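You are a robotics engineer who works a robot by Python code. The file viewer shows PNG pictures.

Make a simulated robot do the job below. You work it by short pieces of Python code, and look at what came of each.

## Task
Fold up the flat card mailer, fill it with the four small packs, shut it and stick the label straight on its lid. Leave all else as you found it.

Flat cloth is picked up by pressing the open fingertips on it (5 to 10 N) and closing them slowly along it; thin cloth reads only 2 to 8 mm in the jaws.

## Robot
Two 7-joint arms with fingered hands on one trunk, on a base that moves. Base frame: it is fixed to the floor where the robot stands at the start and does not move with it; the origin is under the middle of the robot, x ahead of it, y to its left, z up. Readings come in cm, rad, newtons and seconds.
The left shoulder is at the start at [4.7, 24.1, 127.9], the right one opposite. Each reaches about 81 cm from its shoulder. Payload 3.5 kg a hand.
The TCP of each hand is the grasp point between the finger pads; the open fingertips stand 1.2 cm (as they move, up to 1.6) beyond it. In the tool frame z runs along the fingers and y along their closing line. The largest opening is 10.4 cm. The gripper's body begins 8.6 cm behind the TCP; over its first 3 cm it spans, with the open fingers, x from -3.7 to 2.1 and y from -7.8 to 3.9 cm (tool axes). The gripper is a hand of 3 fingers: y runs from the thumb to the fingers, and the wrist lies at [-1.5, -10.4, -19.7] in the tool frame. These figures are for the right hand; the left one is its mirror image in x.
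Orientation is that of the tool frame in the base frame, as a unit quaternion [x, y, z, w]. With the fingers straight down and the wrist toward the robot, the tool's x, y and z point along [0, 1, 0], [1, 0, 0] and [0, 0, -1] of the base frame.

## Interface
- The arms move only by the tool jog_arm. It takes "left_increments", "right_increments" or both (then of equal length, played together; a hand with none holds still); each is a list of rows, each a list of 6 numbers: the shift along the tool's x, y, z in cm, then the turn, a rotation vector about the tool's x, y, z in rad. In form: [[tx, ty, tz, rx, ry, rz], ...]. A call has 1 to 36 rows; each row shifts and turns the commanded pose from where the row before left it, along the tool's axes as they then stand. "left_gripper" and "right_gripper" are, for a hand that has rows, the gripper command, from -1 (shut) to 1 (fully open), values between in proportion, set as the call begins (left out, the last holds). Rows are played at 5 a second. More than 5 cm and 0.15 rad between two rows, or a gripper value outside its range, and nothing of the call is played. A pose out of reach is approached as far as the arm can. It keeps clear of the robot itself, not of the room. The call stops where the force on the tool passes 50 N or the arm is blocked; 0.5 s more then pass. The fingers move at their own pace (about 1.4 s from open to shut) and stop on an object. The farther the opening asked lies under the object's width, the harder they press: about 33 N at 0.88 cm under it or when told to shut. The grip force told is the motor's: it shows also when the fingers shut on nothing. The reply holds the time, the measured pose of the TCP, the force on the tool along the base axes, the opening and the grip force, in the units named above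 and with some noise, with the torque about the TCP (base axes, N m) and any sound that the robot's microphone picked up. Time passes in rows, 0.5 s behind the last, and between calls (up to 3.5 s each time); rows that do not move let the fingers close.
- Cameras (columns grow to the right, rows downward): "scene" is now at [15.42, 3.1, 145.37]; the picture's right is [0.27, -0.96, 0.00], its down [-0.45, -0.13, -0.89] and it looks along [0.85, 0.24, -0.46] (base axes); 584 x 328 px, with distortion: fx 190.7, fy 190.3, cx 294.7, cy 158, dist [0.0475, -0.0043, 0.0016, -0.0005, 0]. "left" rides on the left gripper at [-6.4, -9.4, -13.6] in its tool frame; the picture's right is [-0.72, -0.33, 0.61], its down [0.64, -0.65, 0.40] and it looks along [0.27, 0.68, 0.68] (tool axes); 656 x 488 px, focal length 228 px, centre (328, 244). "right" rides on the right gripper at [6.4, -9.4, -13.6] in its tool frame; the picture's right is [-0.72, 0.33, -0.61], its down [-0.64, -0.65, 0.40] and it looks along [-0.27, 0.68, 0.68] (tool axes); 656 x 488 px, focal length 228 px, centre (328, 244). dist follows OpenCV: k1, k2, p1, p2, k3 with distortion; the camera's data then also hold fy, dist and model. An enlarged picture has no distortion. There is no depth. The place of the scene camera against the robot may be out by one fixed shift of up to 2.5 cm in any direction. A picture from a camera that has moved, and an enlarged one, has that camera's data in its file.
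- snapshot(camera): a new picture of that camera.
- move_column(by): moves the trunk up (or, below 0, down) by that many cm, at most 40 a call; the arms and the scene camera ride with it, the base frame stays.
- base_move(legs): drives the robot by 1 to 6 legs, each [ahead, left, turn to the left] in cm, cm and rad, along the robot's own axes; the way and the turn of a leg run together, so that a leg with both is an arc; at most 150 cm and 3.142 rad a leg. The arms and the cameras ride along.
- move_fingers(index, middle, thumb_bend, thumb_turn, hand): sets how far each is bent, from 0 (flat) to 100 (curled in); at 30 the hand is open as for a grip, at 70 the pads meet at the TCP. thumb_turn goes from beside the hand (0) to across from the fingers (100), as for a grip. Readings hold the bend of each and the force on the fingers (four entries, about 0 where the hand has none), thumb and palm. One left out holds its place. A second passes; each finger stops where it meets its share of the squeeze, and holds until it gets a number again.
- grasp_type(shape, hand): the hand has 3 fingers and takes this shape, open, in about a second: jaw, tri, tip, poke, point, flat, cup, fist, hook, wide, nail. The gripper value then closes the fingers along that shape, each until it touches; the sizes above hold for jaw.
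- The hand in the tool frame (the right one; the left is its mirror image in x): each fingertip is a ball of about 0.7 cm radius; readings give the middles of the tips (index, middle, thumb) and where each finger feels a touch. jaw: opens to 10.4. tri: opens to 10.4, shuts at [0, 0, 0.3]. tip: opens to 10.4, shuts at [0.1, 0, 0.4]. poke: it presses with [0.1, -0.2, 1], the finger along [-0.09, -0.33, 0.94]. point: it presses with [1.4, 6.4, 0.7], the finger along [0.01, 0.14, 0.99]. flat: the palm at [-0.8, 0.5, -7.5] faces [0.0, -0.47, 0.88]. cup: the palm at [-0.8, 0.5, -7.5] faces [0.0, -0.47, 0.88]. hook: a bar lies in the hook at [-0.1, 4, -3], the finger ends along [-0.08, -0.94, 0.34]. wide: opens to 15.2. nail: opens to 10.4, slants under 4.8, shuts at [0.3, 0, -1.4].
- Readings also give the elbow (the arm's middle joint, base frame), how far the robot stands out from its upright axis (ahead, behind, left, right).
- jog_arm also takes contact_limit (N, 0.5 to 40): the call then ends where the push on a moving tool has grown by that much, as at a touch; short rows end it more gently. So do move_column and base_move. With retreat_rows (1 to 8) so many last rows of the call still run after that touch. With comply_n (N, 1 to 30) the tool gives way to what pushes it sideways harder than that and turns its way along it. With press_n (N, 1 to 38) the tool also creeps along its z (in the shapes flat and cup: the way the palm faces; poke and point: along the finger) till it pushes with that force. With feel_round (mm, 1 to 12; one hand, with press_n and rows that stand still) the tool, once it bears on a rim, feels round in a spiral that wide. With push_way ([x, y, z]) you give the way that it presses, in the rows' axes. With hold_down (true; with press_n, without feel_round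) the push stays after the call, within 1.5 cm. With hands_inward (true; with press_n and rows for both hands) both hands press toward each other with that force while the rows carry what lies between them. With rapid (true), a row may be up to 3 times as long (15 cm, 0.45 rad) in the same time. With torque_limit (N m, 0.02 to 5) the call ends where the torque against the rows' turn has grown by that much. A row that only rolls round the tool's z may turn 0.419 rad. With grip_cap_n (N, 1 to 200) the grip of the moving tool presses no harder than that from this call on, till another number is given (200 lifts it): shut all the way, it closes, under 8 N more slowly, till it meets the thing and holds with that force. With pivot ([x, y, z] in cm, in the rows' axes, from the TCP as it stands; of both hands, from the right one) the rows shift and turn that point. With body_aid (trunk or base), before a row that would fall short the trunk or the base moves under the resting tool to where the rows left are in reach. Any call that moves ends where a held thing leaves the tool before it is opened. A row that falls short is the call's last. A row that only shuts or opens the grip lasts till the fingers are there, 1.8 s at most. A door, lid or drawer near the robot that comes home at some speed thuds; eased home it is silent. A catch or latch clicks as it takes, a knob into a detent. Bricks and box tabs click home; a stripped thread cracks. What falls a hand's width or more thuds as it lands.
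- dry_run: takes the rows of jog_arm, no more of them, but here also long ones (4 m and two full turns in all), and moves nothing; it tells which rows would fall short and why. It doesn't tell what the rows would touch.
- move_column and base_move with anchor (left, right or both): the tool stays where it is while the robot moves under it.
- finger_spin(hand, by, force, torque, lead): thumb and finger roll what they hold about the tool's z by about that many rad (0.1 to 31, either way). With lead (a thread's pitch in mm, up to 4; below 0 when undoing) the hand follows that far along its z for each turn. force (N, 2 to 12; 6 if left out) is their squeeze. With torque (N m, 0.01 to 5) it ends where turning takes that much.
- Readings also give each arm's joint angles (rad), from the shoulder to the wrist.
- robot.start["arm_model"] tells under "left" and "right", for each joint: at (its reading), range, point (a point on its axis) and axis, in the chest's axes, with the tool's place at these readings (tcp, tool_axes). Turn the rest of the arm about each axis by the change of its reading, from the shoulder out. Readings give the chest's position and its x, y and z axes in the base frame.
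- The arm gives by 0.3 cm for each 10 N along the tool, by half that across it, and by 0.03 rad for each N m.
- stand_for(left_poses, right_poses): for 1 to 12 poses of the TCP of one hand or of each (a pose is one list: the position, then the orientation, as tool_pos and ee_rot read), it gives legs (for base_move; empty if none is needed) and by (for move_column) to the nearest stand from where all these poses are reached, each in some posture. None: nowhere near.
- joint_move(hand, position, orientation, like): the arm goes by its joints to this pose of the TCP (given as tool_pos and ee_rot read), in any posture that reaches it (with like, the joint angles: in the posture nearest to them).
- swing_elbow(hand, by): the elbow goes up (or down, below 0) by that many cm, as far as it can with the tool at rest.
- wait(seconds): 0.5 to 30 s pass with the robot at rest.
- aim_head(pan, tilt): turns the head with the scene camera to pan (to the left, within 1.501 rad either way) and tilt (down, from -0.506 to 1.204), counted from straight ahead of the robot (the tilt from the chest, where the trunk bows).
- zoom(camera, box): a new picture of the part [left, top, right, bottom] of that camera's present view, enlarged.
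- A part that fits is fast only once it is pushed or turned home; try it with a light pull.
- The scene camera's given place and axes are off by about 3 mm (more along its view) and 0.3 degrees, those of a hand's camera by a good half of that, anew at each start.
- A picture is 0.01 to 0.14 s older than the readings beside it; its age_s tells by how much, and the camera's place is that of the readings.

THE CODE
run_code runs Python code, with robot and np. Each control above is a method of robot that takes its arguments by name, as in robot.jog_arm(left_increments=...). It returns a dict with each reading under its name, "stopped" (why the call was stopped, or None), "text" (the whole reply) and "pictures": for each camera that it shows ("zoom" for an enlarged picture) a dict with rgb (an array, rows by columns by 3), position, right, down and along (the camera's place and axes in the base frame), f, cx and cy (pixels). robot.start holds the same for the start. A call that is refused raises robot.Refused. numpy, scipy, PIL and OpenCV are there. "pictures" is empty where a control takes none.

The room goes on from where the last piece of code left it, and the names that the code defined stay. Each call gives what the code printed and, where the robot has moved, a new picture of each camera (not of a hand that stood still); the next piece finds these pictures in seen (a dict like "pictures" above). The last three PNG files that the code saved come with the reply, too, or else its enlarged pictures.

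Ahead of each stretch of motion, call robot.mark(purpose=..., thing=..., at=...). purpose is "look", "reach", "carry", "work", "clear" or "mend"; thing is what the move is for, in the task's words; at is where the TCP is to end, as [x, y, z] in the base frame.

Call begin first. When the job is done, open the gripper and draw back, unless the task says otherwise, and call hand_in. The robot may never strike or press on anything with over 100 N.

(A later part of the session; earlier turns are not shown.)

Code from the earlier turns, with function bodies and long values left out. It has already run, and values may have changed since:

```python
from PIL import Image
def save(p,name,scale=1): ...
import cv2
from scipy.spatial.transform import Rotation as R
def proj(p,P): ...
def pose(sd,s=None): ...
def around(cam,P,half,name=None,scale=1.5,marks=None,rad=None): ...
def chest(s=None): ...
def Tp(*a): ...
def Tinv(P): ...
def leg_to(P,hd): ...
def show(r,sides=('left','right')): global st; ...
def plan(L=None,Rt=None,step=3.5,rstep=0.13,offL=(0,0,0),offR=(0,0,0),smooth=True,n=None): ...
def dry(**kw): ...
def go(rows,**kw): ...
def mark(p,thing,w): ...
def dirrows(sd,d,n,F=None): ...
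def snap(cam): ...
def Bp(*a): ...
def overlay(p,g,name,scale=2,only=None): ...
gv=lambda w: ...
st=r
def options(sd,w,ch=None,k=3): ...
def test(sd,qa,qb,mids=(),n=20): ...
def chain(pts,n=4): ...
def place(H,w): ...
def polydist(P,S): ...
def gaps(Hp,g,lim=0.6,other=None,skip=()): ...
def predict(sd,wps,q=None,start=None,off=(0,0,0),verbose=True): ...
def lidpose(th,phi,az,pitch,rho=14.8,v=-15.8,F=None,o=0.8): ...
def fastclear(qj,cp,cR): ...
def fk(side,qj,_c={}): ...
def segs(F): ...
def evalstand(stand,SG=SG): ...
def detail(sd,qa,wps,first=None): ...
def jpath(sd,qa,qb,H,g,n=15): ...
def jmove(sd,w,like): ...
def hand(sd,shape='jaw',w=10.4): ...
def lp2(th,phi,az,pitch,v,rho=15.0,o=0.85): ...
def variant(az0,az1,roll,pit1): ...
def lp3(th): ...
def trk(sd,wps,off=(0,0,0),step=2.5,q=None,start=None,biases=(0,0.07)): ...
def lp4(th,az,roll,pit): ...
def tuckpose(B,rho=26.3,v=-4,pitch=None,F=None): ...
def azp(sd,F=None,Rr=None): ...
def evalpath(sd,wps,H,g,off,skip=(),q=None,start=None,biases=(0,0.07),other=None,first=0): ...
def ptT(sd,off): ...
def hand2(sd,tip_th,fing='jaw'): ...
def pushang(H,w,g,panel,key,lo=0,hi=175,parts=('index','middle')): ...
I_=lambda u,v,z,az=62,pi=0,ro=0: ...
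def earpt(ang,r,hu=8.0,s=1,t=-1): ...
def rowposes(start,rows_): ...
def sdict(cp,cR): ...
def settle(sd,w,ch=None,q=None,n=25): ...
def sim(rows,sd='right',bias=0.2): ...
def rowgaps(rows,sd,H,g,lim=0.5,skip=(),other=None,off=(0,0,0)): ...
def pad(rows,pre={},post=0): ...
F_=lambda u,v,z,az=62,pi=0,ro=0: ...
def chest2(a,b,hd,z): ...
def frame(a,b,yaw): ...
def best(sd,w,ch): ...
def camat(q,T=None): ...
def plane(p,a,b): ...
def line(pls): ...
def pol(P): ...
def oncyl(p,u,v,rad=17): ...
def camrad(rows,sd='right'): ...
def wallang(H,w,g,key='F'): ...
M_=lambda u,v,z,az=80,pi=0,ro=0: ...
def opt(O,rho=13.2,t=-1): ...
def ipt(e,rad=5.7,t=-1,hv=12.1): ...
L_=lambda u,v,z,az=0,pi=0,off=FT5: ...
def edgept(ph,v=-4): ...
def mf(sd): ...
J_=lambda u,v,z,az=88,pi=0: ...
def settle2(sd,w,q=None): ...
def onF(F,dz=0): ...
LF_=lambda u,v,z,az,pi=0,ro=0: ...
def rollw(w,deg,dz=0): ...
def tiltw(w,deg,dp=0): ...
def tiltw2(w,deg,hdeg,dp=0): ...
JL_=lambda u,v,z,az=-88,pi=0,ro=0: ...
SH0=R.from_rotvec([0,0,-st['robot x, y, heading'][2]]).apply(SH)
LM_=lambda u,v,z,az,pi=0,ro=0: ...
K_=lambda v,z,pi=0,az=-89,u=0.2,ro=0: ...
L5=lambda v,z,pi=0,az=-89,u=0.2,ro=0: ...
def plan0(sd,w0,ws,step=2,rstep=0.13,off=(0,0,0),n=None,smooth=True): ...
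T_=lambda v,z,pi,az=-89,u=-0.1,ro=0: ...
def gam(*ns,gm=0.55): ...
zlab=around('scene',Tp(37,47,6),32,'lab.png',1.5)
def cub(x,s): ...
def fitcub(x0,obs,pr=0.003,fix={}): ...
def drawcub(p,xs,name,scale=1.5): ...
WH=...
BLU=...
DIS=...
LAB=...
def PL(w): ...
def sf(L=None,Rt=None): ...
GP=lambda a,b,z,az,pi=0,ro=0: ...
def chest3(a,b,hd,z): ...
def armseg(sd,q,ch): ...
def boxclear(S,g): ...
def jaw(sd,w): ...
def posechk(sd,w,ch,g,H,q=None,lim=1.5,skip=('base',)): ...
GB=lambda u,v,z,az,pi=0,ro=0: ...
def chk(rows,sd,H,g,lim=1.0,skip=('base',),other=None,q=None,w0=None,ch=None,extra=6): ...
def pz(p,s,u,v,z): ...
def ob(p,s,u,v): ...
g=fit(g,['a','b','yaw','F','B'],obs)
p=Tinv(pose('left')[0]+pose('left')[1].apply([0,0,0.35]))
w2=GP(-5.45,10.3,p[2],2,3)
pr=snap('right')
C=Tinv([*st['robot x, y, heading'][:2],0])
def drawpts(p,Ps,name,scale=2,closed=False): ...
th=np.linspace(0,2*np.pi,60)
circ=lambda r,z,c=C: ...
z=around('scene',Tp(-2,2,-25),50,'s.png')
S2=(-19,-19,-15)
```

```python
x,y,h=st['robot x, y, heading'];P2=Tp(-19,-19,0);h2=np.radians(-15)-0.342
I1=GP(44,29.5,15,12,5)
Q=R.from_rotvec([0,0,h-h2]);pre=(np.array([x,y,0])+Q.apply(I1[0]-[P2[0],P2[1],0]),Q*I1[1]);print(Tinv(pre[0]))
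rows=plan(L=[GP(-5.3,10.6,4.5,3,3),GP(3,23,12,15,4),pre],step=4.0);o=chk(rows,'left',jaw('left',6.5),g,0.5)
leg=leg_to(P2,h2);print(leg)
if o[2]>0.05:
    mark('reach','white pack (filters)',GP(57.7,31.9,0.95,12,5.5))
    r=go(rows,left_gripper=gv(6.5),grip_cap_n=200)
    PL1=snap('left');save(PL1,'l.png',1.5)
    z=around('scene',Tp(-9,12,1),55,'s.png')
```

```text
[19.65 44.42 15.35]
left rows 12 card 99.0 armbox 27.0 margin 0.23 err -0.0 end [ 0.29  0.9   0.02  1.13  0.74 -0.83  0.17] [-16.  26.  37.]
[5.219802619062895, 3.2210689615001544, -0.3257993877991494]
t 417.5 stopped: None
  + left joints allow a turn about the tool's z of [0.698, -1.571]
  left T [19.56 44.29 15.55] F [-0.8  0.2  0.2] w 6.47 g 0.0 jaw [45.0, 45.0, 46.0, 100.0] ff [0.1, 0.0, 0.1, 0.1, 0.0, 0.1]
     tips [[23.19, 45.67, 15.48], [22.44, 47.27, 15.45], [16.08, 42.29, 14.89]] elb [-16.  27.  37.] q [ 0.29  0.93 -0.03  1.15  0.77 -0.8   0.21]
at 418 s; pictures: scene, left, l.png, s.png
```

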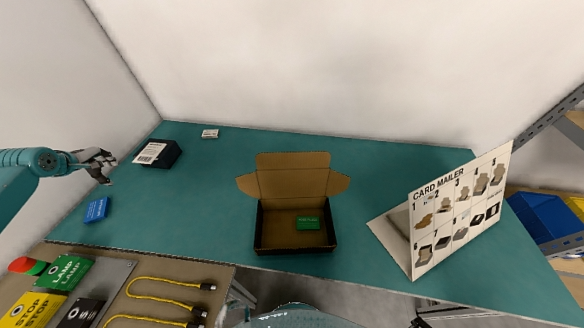

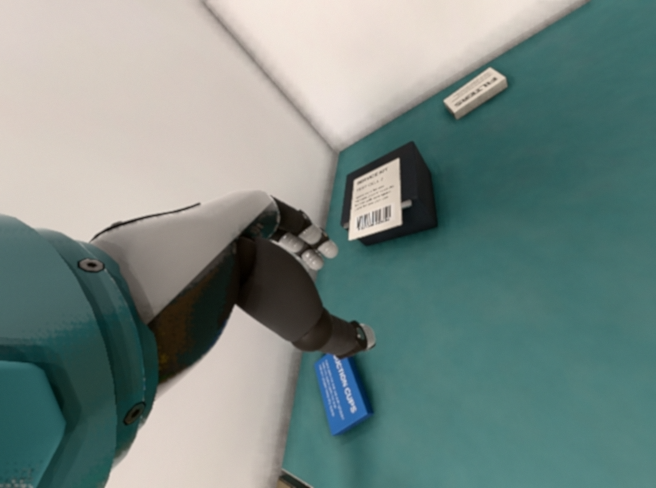

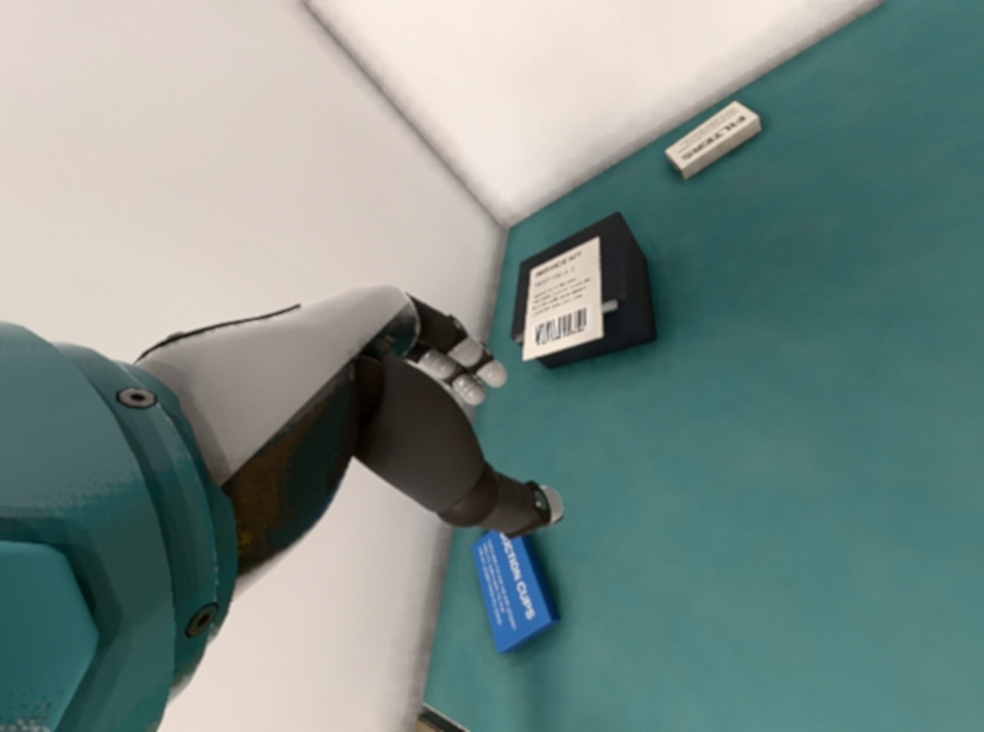

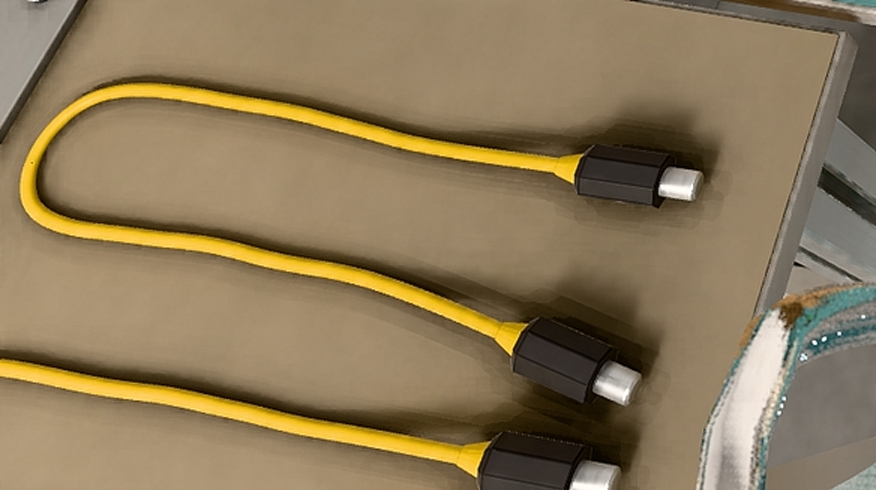

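```python
print(pz(z,1.5,620,177,1.1),pz(z,1.5,560,360,1.1))
ZLAB1=around('left',Tp(37,46.7,6),70);drawcub(ZLAB1,[DIS,LAB],'lab.png')
ZB1=around('left',Tp(12.9,54.7,1),65);drawcub(ZB1,[BLU],'b.png')
r=robot.base_move(legs=[leg]);show(r);print(Tinv([*r['robot x, y, heading'][:2],0]),np.degrees(r['robot x, y, heading'][2]+0.342),r['stands out'])
SH=R.from_rotvec([0,0,r['robot x, y, heading'][2]]).apply(SH0)
```

```text
[-6.02  6.41  1.1 ] [-11.3   6.3   1.1]
t 419.0 stopped: None
  left T [44.05 29.38 15.47] F [0.3 0.1 0.4] w 6.47 g 0.1 jaw [45.0, 45.0, 46.0, 100.0] ff [0.0, 0.0, 0.1, 0.0, 0.0, 0.0]
     tips [[47.93, 29.53, 15.4], [47.73, 31.29, 15.38], [40.11, 28.59, 14.81]] elb [ 4. 24. 37.] q [ 0.29  0.93 -0.03  1.15  0.76 -0.81  0.21]
  right T [-16.08 -52.78  -4.57] F [-0.5 -0.1  0.3] w 5.42 g 0.0 jaw [49.0, 49.0, 49.0, 100.0] ff [0.1, 0.1, 0.0, 0.0, 0.1, 0.0]
     tips [[-12.85, -51.59, -4.42], [-12.48, -53.12, -4.47], [-19.36, -53.38, -5.54]] elb [-28. -68.  38.] q [ 0.1   1.13 -1.76  1.64 -1.5  -0.85  2.44]
[-18.69 -19.04 -80.  ] -15.12608579145373 [53.7, 24.0, 68.0, 56.7]
at 419 s; pictures: scene, right, left, lab.png, b.png
```

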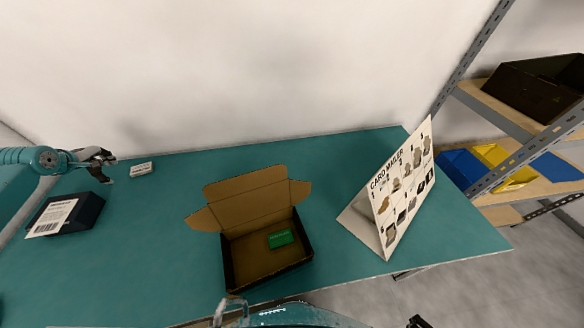

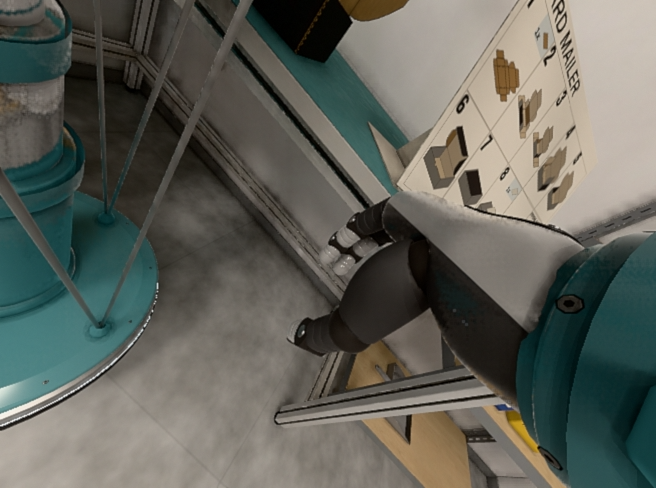

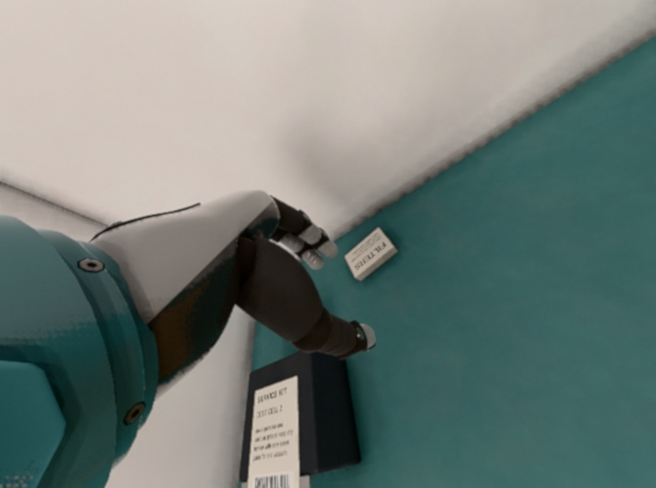

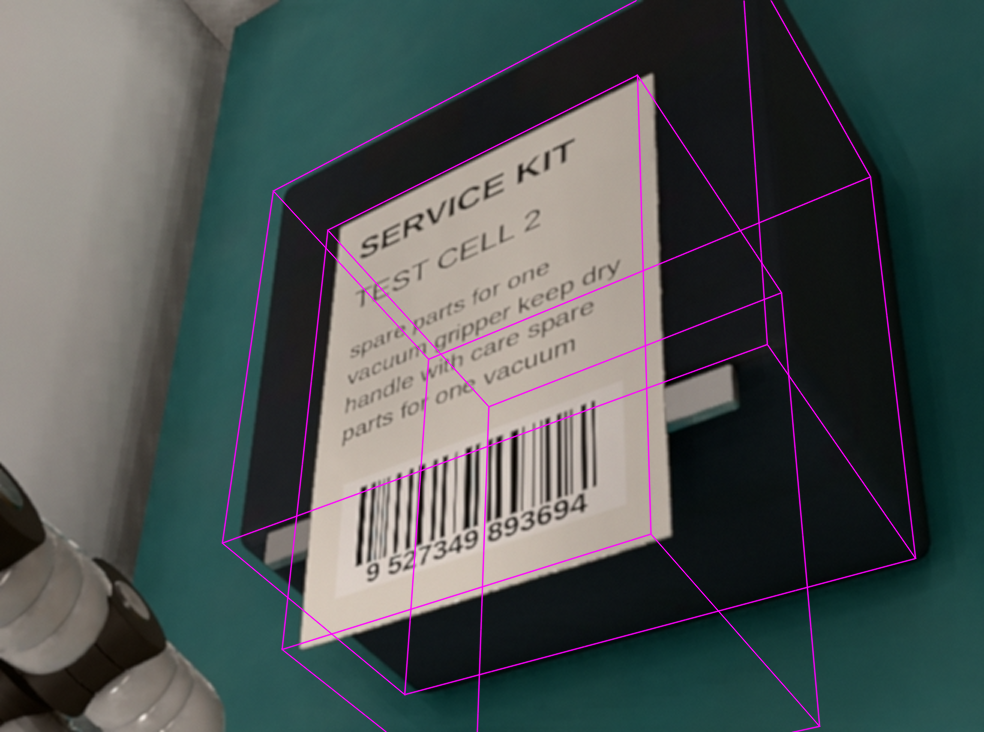

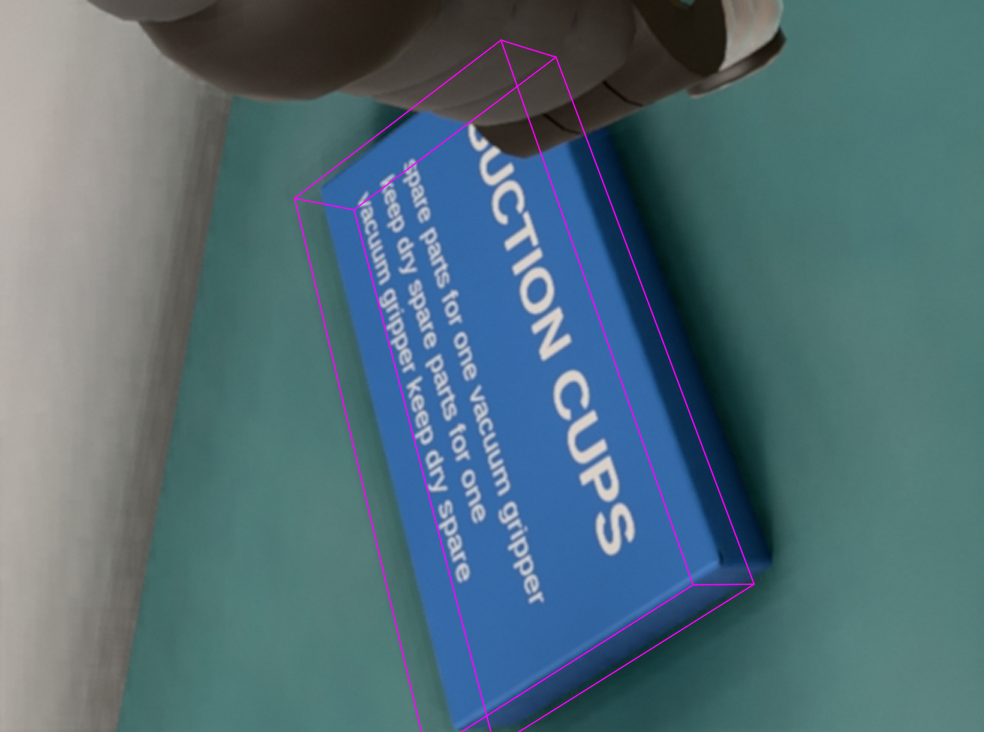

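```python
sf(L=[GP(57.7,31.9,0.95,12,5.5)]);sf(L=[GP(59.5,32.5,0.95,12,0)])
ZW1=around('left',Tp(57.7,31.9,1),50);drawcub(ZW1,[WH],'w.png')
BLU2=fitcub(BLU,[(ZB1,1.5,(1,1,1),322,188),(ZB1,1.5,(-1,-1,1),720,560),(ZB1,1.5,(-1,-1,0),773,564),(ZB1,1.5,(-1,1,1),457,729)])
LAB2=fitcub(LAB,[(ZLAB1,1.5,(1,1,1),339,228),(ZLAB1,1.5,(1,-1,1),654,73),(ZLAB1,1.5,(-1,-1,1),672,537),(ZLAB1,1.5,(-1,1,1),300,649)]+[(zlab,1.5,(1,1,1),407,100),(zlab,1.5,(1,-1,1),630,120),(zlab,1.5,(-1,-1,1),418,393),(zlab,1.5,(-1,1,1),176,369)])
ZLAB2=around('left',Tp(37,46.7,6),90);drawcub(ZLAB2,[LAB2],'lab.png')
```

```text
legs: [] | by: -40.0 -> [-18.7 -19. ] -15.1
legs: None | by: None -> [-18.7 -19. ] -15.1
[13.19 54.31 32.15  8.39  5.37  1.48] err [0.   0.02 0.02 0.  ]
[35.96 46.16 -0.01 11.52  7.62  7.71] err [0.09 0.13 0.11 0.12 0.16 0.09 0.05 0.12]
at 419 s; pictures: scene, w.png, lab.png
```

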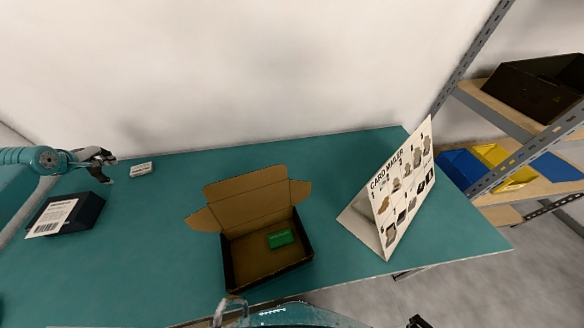

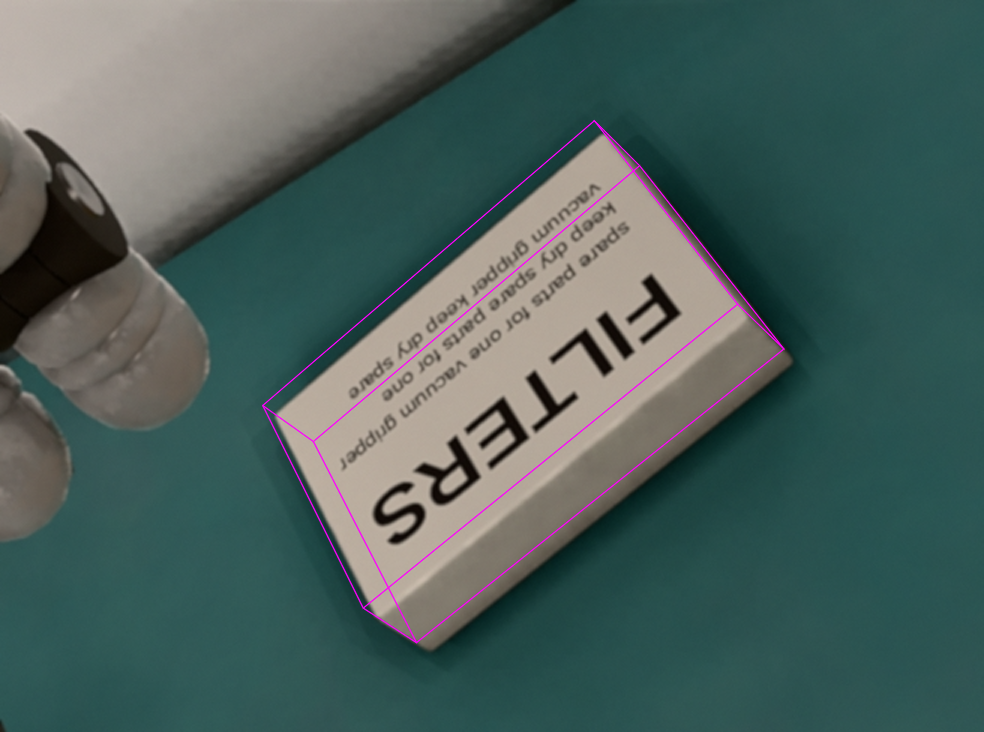

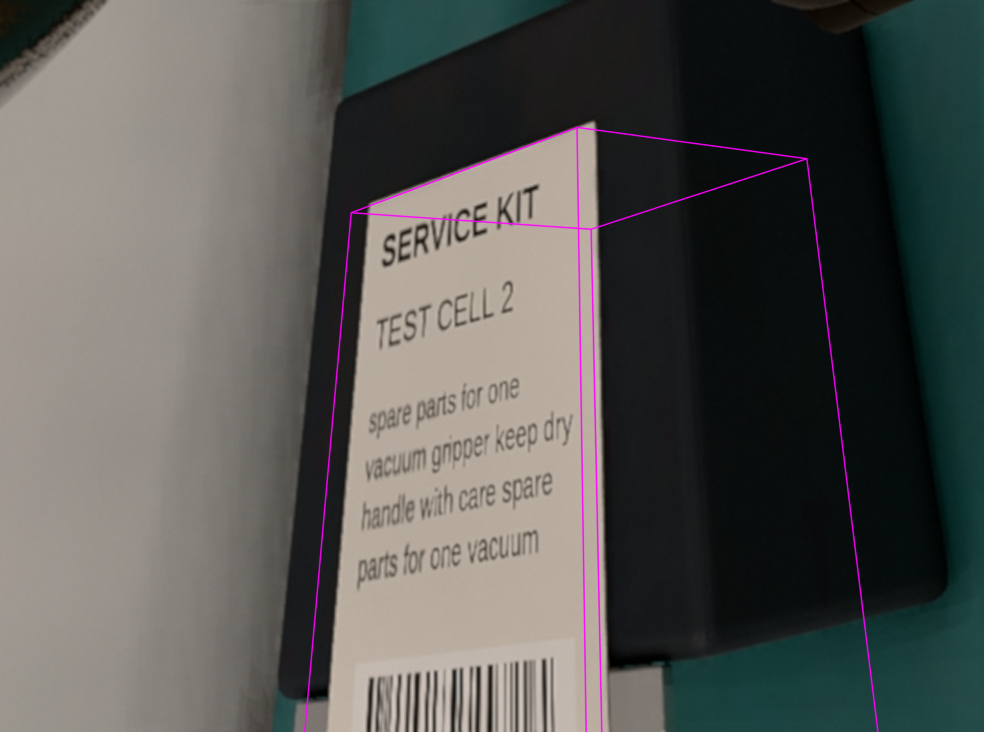

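```python
WH2=fitcub(WH,[(ZW1,1.5,(1,1,1),276,413),(ZW1,1.5,(1,-1,1),603,135),(ZW1,1.5,(-1,-1,1),744,316),(ZW1,1.5,(-1,1,1),375,616),(ZW1,1.5,(-1,1,0),430,652),(ZW1,1.5,(-1,-1,0),793,361)])
LAB2=fitcub(LAB,[(ZLAB1,1.5,(1,1,1),339,228),(ZLAB1,1.5,(1,-1,1),654,73),(ZLAB1,1.5,(-1,-1,1),672,537),(ZLAB1,1.5,(-1,1,1),300,649),(ZLAB2,1.5,(1,1,1),369,204),(ZLAB2,1.5,(1,-1,1),596,121)])
r=robot.move_column(by=-27,anchor='left');show(r)
cp,cR=chest();print(Tinv(cp),np.arcsin(-cR[2,0]),Tinv(chest3(-18.7,-19,-15.1,cp[2])[0]),0.075*((166-cp[2])/37.9)**3,r['trunk travel left (down, up)'])
wW=GP(WH2[0],WH2[1],1.05,WH2[2],5.0);print(settle2('left',wW))
save(snap('scene'),'s.png',2)
```

```text
[57.38 31.78 11.79  4.86  7.36  1.56] err [0.03 0.02 0.02 0.01 0.02 0.02]
[36.18 46.28 -0.47 11.49  7.72  7.29] err [0.14 0.12 0.02 0.02 0.13 0.12]
t 423.6 stopped: None
  left T [44.07 29.39 15.52] F [-0.3 -0.3 -0.7] w 6.47 g 0.1 jaw [45.0, 45.0, 46.0, 100.0] ff [0.0, 0.0, 0.0, 0.1, 0.0, 0.0]
     tips [[47.96, 29.54, 15.45], [47.76, 31.29, 15.43], [40.14, 28.61, 14.85]] elb [ 7. 30. 21.] q [ 0.12  1.31  0.69  1.65  1.07 -1.42  0.31]
  right T [-16.08 -52.72 -31.47] F [-0.4 -0.5  0.3] w 5.42 g 0.1 jaw [49.0, 49.0, 49.0, 100.0] ff [0.0, 0.0, 0.0, 0.1, 0.0, 0.0]
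     tips [[-12.85, -51.53, -31.32], [-12.48, -53.06, -31.37], [-19.36, -53.32, -32.44]] elb [-27. -68.  12.] q [-0.18  1.09 -1.34  1.58 -1.73 -0.87  2.46]
[ -9.58 -21.59  27.18] 0.2618831994173848 [ -9.08 -21.59  27.18] 0.280361706000442 [-16.6, 58.8]
('d56 c99 m0.77 e0.0', array([ 1.07,  0.89,  0.07,  0.81,  0.64, -1.1 , -0.17]), array([20., 20., 16.]))
at 424 s; pictures: scene, right, s.png
```

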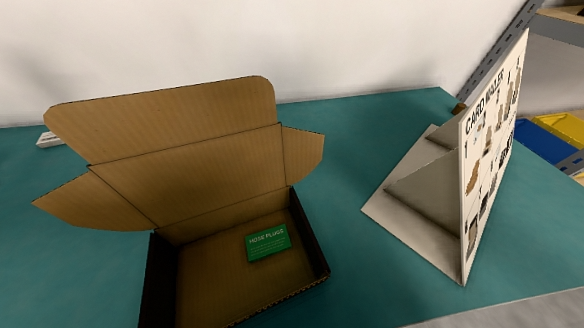

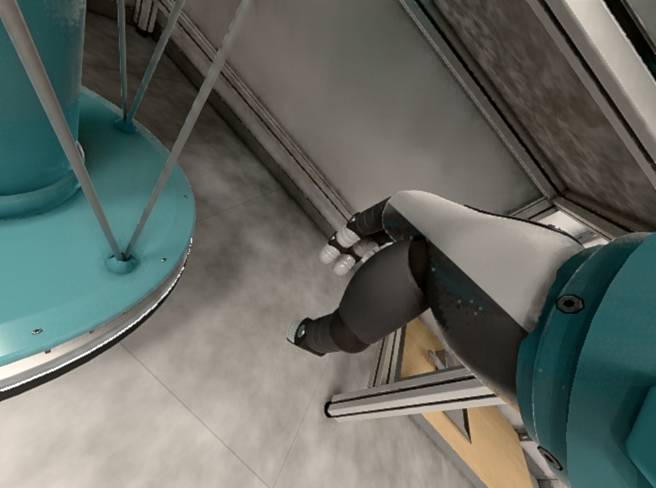

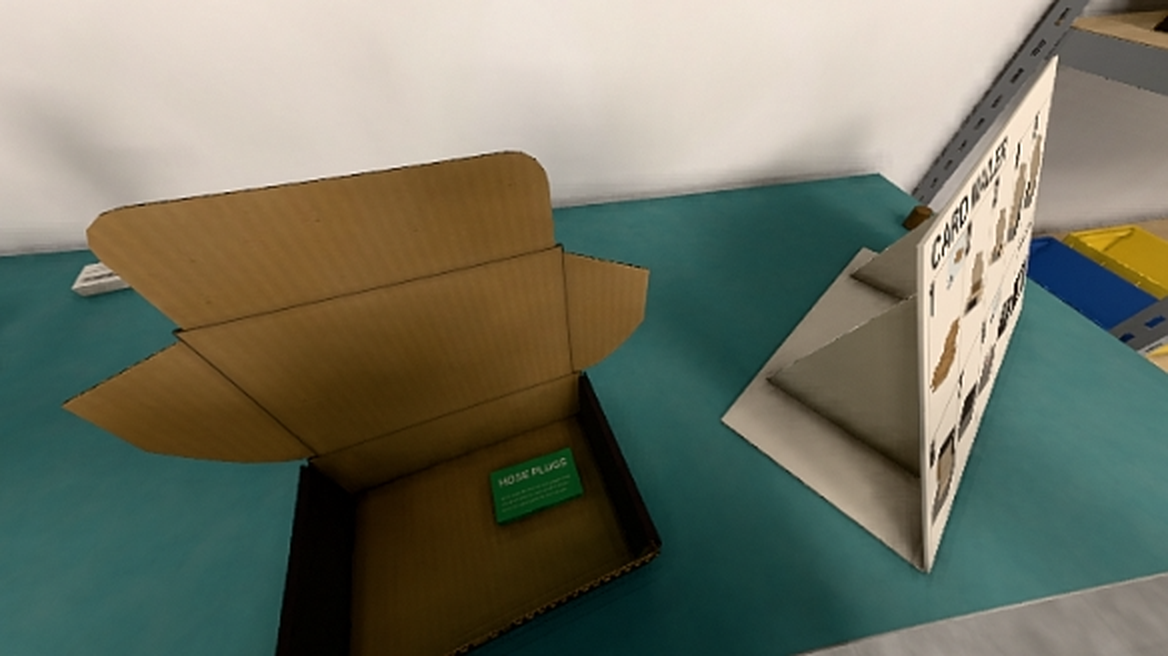

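```python
a,b,yw=WH2[:3];wW=GP(a,b,1.05,yw,5.0)
rows=plan(L=[GP(53.5,31.2,9,yw,5),GP(a,b,3.2,yw,5)],step=3);o=chk(rows,'left',jaw('left',6.5),g,0.5)
d=dry(**plan(L=[GP(53.5,31.2,9,yw,5),GP(a,b,3.2,yw,5),wW],step=3))
if 'every row is in reach' in d['text']:
    r=go(rows)
    ZW2=around('left',Tp(a,b,1),100);drawcub(ZW2,[WH2],'w.png')
```

```text
left rows 7 card 99.0 armbox 6.9 margin 0.19 err -0.0 end [ 1.11  0.93 -0.01  0.83  0.69 -1.12 -0.13] [20. 20. 17.]
DRY: every row is in reach
left fingertips at the last pose, as now bent (base frame): [[135.7, 48.1, 81.4], [135.9, 49.7, 81.4], [127.8, 49.7, 80.8]]
t 426.1 stopped: None
  + left joints allow a turn about the tool's z of [0.0, 0.0]
  left T [57.13 31.8   3.6 ] F [0.5 0.4 0.2] w 6.48 g 0.0 jaw [45.0, 45.0, 45.0, 100.0] ff [0.1, 0.1, 0.0, 0.0, 0.0, 0.0]
     tips [[61.01, 31.94, 3.52], [60.82, 33.7, 3.49], [53.19, 31.02, 2.96]] elb [19. 23. 29.] q [-0.94  2.02  0.61  0.83  2.14 -0.51 -0.01]
at 426 s; pictures: scene, left, w.png
```

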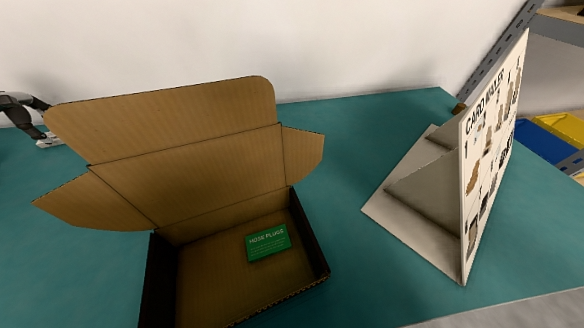

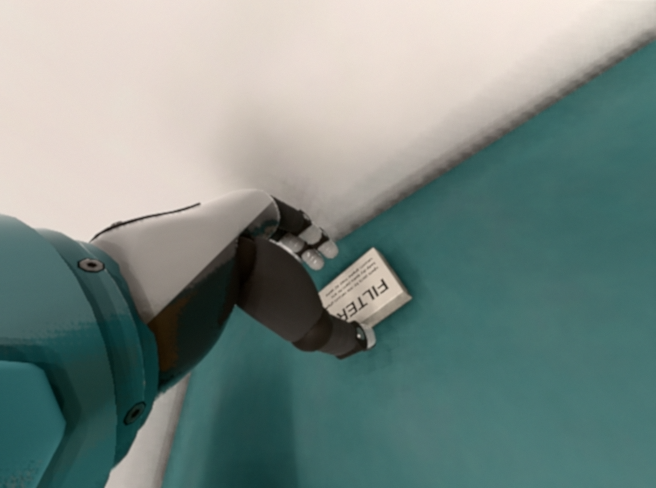

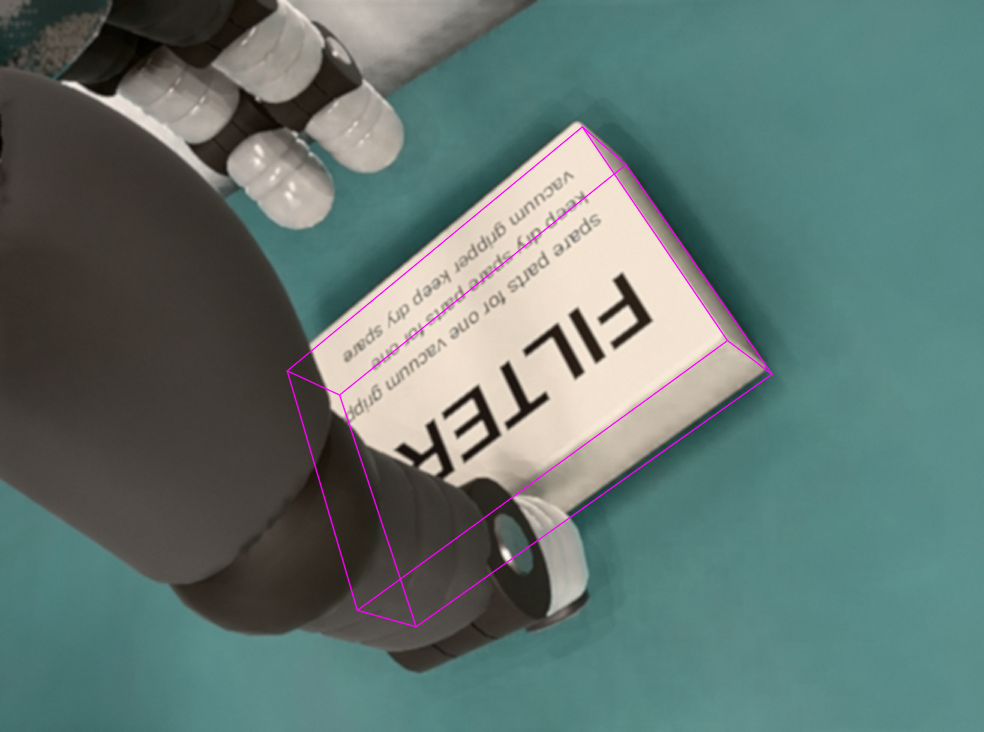

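```python
wW=GP(a+0.08,b,1.05,yw,5.0)
rows=plan(L=[wW],n=3);d=dry(**rows)
if 'every row is in reach' in d['text']:
    r=go(rows,contact_limit=5)
    r=go({'left_increments':[[0]*6]*3},left_gripper=gv(3.9),grip_cap_n=12)
    ZW2=around('left',Tp(a,b,1),100);drawcub(ZW2,[WH2],'w.png')
```

```text
DRY: every row is in reach
left fingertips at the last pose, as now bent (base frame): [[135.9, 48.0, 81.3], [136.2, 49.6, 81.3], [128.1, 49.6, 80.7]]
t 427.5 stopped: None
  + left_touch [None, None, [-0.26, -4.59, 1.09]]
  + left joints allow a turn about the tool's z of [0.0, 0.0]
  left T [57.5  31.6   1.57] F [-1.1  0.2  3.9] w 6.52 g 0.1 jaw [45.0, 45.0, 45.0, 100.0] ff [0.1, 0.1, 0.0, 0.1, 3.7, 0.1]
     tips [[61.38, 31.78, 1.47], [61.17, 33.54, 1.45], [53.51, 30.89, 0.97]] elb [20. 22. 28.] q [-1.04  2.04  0.65  0.78  2.2  -0.48 -0.04]
t 428.9 stopped: None
  + left_mean force [-0.6, 0.29, 2.81]
  + left_touch [[-0.61, 2.34, 0.34], [1.09, 2.38, 0.23], [0.0, -2.69, 0.37]]
  + right_mean force [0.13, -0.11, -0.01]
  + left joints allow a turn about the tool's z of [0.0, 0.0]
  left T [57.51 31.59  1.52] F [ 0.1 -0.7  1.7] w 4.52 g 12.3 jaw [53.0, 53.0, 52.0, 100.0] ff [7.4, 4.4, 0.0, 0.0, 13.7, 0.0]
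     tips [[60.4, 31.61, 1.32], [60.13, 33.24, 1.34], [54.55, 30.95, 0.99]] elb [20. 22. 28.] q [-1.04  2.04  0.65  0.78  2.2  -0.48 -0.04]
at 429 s; pictures: scene, left, w.png
```

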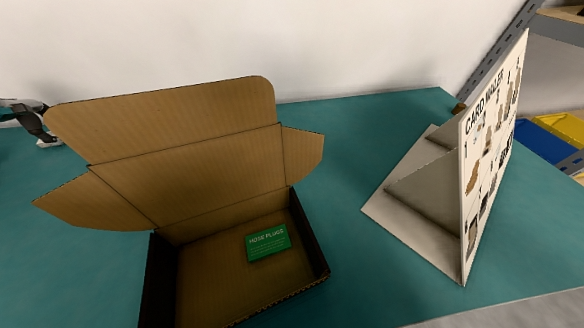

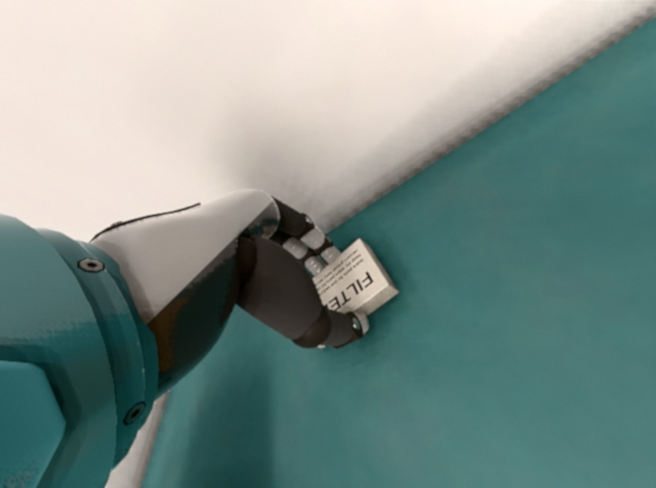

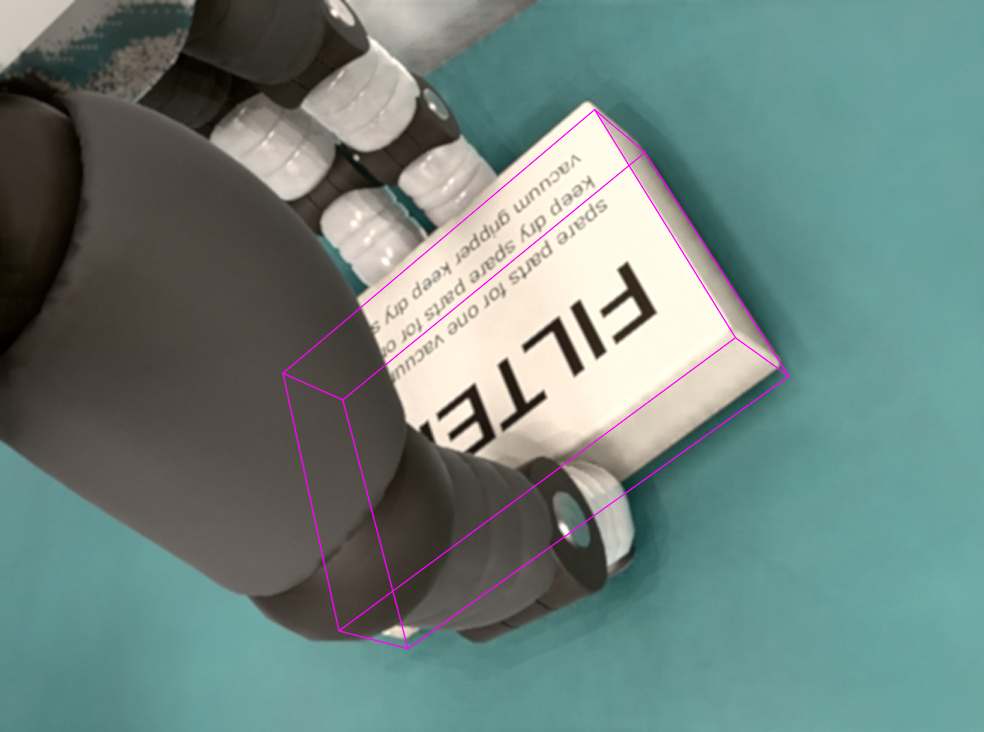

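```python
ws=[GP(56.8,31.6,4.5,yw,5),GP(51,30.8,10.5,yw,5),GP(38,26,13,10,5)]
rows=plan(L=ws,step=3);o=chk(rows,'left',jaw('left',5),g,0.5);d=dry(**rows)
if 'every row is in reach' in d['text']:
    mark('carry','white pack (filters)',GB(2.3,5,1.3,0,5))
    r=go(rows)
```

```text
left rows 9 card 99.0 armbox 10.8 margin 0.20 err -0.0 end [ 0.34  0.92  0.82  1.97  0.81 -1.81  0.16] [ 8. 25. 10.]
DRY: every row is in reach
left fingertips at the last pose, as now bent (base frame): [[114.6, 49.3, 93.0], [114.9, 51.0, 93.0], [108.8, 50.9, 92.5]]
t 431.2 stopped: None
  + left_touch [[-0.57, 2.48, 0.39], [1.16, 2.39, 0.3], [0.04, -2.52, 0.27]]
  + left joints allow a turn about the tool's z of [2.967, -3.142]
  left T [37.98 26.19 13.19] F [-0.9 -0.4  0.5] w 4.53 g 11.9 jaw [54.0, 53.0, 52.0, 100.0] ff [7.3, 4.2, 0.1, 0.0, 11.6, 0.0]
     tips [[40.87, 26.12, 13.05], [40.66, 27.76, 13.06], [35.01, 25.65, 12.6]] elb [ 4. 28. 14.] q [-0.01  1.06  0.93  1.98  0.98 -1.59  0.32]
at 431 s; pictures: scene, left
```

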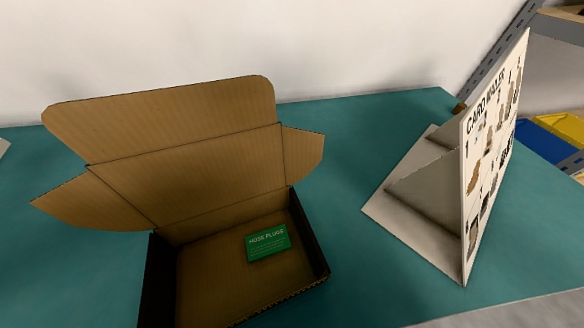

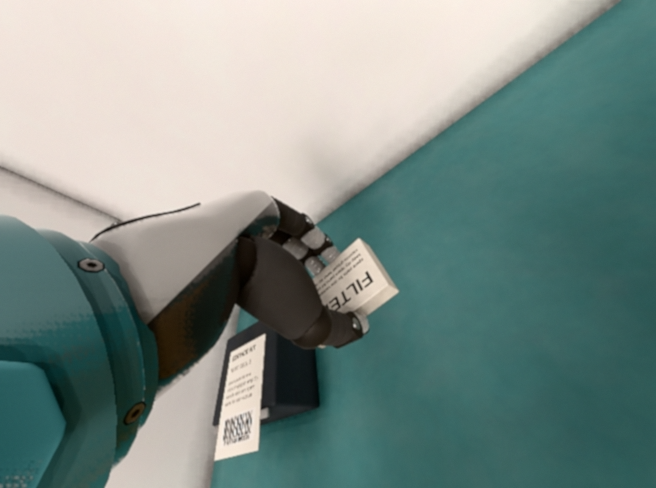

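```python
r=robot.move_column(by=23.5,anchor='left');show(r)
def withpack(H,L,Wd,Ht,zb=1.05,pi=0):
    # pack: L along tool x, Wd along tool y
    P=[[x,y,0.35+zb-0.5-k*(Ht-1.0),0.5] for x in np.linspace(-L/2+.5,L/2-.5,5) for y in np.linspace(-Wd/2+.5,Wd/2-.5,4) for k in (0,1)]
    return {**H,'pack':np.array(P)}
HW_=withpack(jaw('left',4.9),7.4,4.9,1.5)
ws=[GP(24,17,12.5,9,5),GP(12.5,5,11.8,9,5),GB(0.6,9,11,0,5),GB(1.9,5.2,9,0,5),GB(2.3,5,2.3,0,5)]
rows=plan(L=ws,step=3.2);o=chk(rows,'left',HW_,g,0.9);camrad(rows,'left');d=dry(**rows)
z=around('scene',Tp(g['a'],g['b'],4),95);overlay(z,g,'s.png',1.6)
```

```text
t 435.1 stopped: None
  + left_touch [[-0.62, 2.44, 0.4], [1.13, 2.4, 0.32], [0.08, -2.58, 0.25]]
  left T [38.05 26.14 12.89] F [-0.  -0.2  0.5] w 4.53 g 11.9 jaw [53.0, 53.0, 52.0, 100.0] ff [6.5, 4.4, 0.0, 0.0, 10.8, 0.0]
     tips [[40.94, 26.05, 12.71], [40.74, 27.69, 12.72], [35.07, 25.62, 12.34]] elb [-2. 24. 30.] q [-0.05  0.79  0.36  1.58  0.64 -1.    0.23]
  right T [-16.06 -52.66  -8.11] F [-0.7  0.2 -0.8] w 5.42 g 0.1 jaw [49.0, 49.0, 49.0, 100.0] ff [0.0, 0.0, 0.0, 0.0, 0.1, 0.1]
     tips [[-12.83, -51.46, -7.96], [-12.45, -52.99, -8.0], [-19.34, -53.27, -9.08]] elb [-32. -67.  35.] q [-0.31  1.12 -1.22  1.64 -1.67 -0.68  2.44]
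left rows 18 card 99.0 armbox 9.3 margin 0.00 err -4.1 end [-0.49 -0.15 -0.32  2.09 -0.77 -1.01  0.75] [-22.   1.  24.]
cam radius min 20.5, z min 16.1
DRY: left hand would fall short: row 9, 10, 11, 12, 13 (row 9: joint 4 at its end (1 is at the shoulder); short by 1.8 cm and 0.0 rad; another posture of the arm reaches the last pose; with body_aid the robot looks for a place from which the rows are in reach)
left fingertips at the last pose, as now bent (base frame): [[79.7, 21.5, 82.5], [80.1, 23.2, 82.5], [74.0, 23.2, 82.1]]
at 435 s; pictures: scene, right, s.png
```

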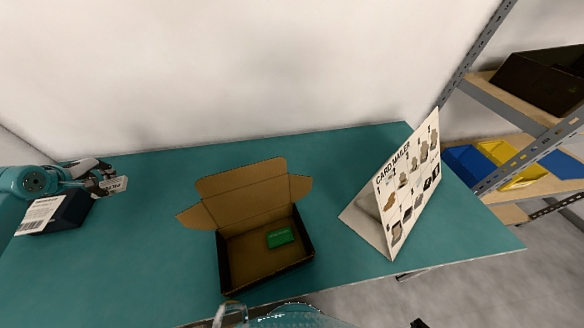

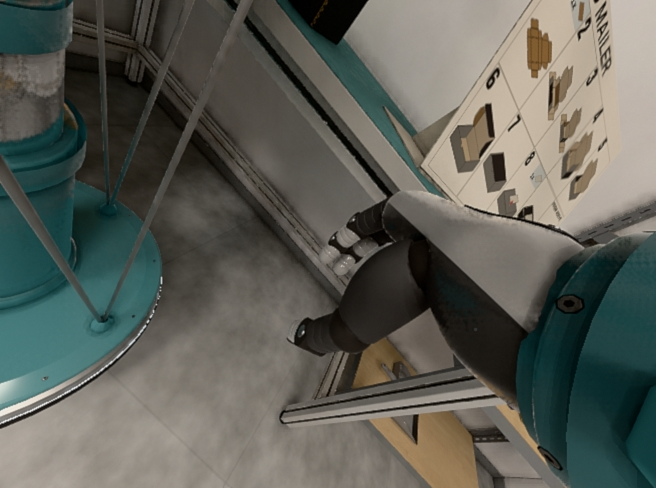

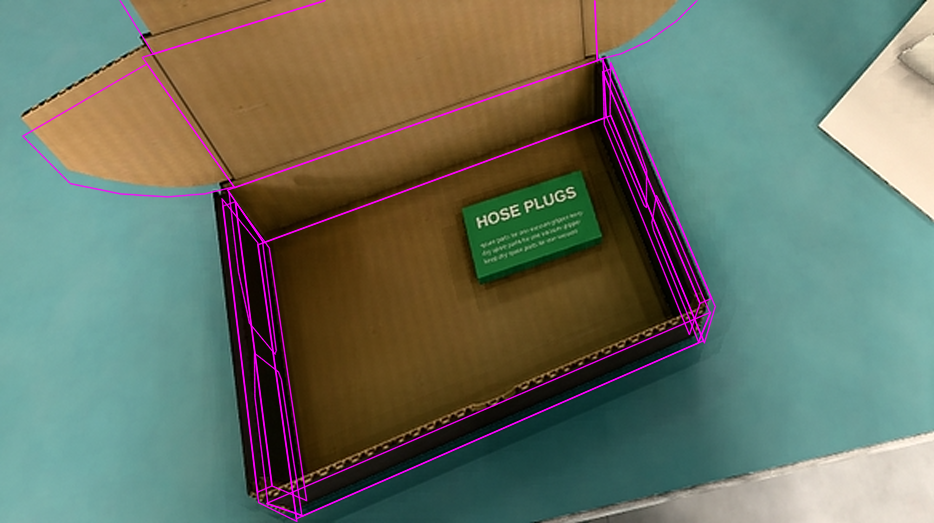

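```python
ws=[GP(25,17.5,11,-5,4),GP(13.5,7,10.2,-28,0),GB(0.5,13,10.2,-28,0),GB(1.7,6.2,9.8,-8,2),GB(2.2,5.0,7,0,4),GB(2.3,5,2.3,0,5)]
rows=plan(L=ws,step=3.2);o=chk(rows,'left',HW_,g,0.9);camrad(rows,'left');d=dry(**rows)
```

```text
left rows 19 card 99.0 armbox 9.3 margin 0.00 err -1.8 end [-0.46 -0.08 -0.37  2.09 -0.76 -1.07  0.82] [-21.   3.  23.]
cam radius min 20.8, z min 16.1
DRY: left hand would fall short: row 12, 13, 14 (row 12: joint 4 at its end (1 is at the shoulder); short by 1.1 cm and 0.017 rad; another posture of the arm reaches the last pose; with body_aid the robot looks for a place from which the rows are in reach)
left fingertips at the last pose, as now bent (base frame): [[79.7, 21.6, 82.5], [80.1, 23.2, 82.5], [74.0, 23.3, 82.0]]
at 435 s; pictures: scene
```

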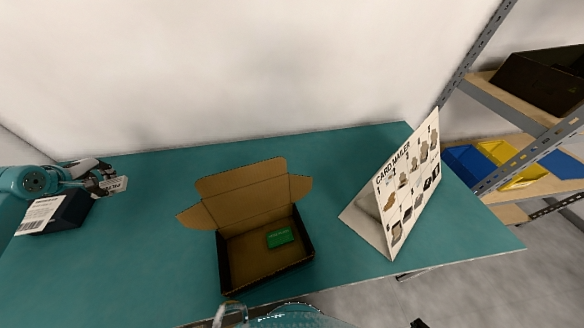

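```python
ws=[GP(25,18,11,-12,4),GP(14.5,8.5,10.2,-42,0),GB(0.3,13.5,10.0,-55,0),GB(1.3,6.0,9.7,-38,0),GB(2.1,4.8,6.8,-10,3),GB(2.3,5,2.3,0,5)]
rows=plan(L=ws,step=3.2);o=chk(rows,'left',HW_,g,0.9);camrad(rows,'left');d=dry(**rows)
if 'every row is in reach' in d['text'] and o[1]>3:
    r=go(rows)
    zl=around('left',Bp(2.3,3,1),150);overlay(zl,g,'l.png',1.5)
```

```text
left rows 21 card 99.0 armbox 9.3 margin 0.02 err -0.0 end [-0.45 -0.04 -0.4   2.09 -0.76 -1.1   0.86] [-21.   4.  23.]
cam radius min 20.6, z min 16.1
DRY: every row is in reach
left fingertips at the last pose, as now bent (base frame): [[79.8, 21.5, 82.5], [80.1, 23.2, 82.5], [74.0, 23.2, 82.1]]
t 439.8 stopped: None
  + left_touch [[-0.59, 2.41, 0.48], [0.99, 2.39, 0.26], [0.02, -2.62, 0.22]]
  + left joints allow a turn about the tool's z of [5.76, -0.175]
  left T [ 14.28 -11.74   2.58] F [ 0.1  0.1 -1.2] w 4.47 g 12.7 jaw [53.0, 53.0, 52.0, 100.0] ff [6.4, 4.5, 0.0, 0.0, 10.8, 0.0]
     tips [[17.18, -11.89, 2.41], [17.04, -10.28, 2.49], [11.3, -12.2, 2.02]] elb [-18.   8.  22.] q [-0.37  0.11 -0.52  2.07 -0.73 -1.21  1.02]
at 440 s; pictures: scene, left, l.png
```

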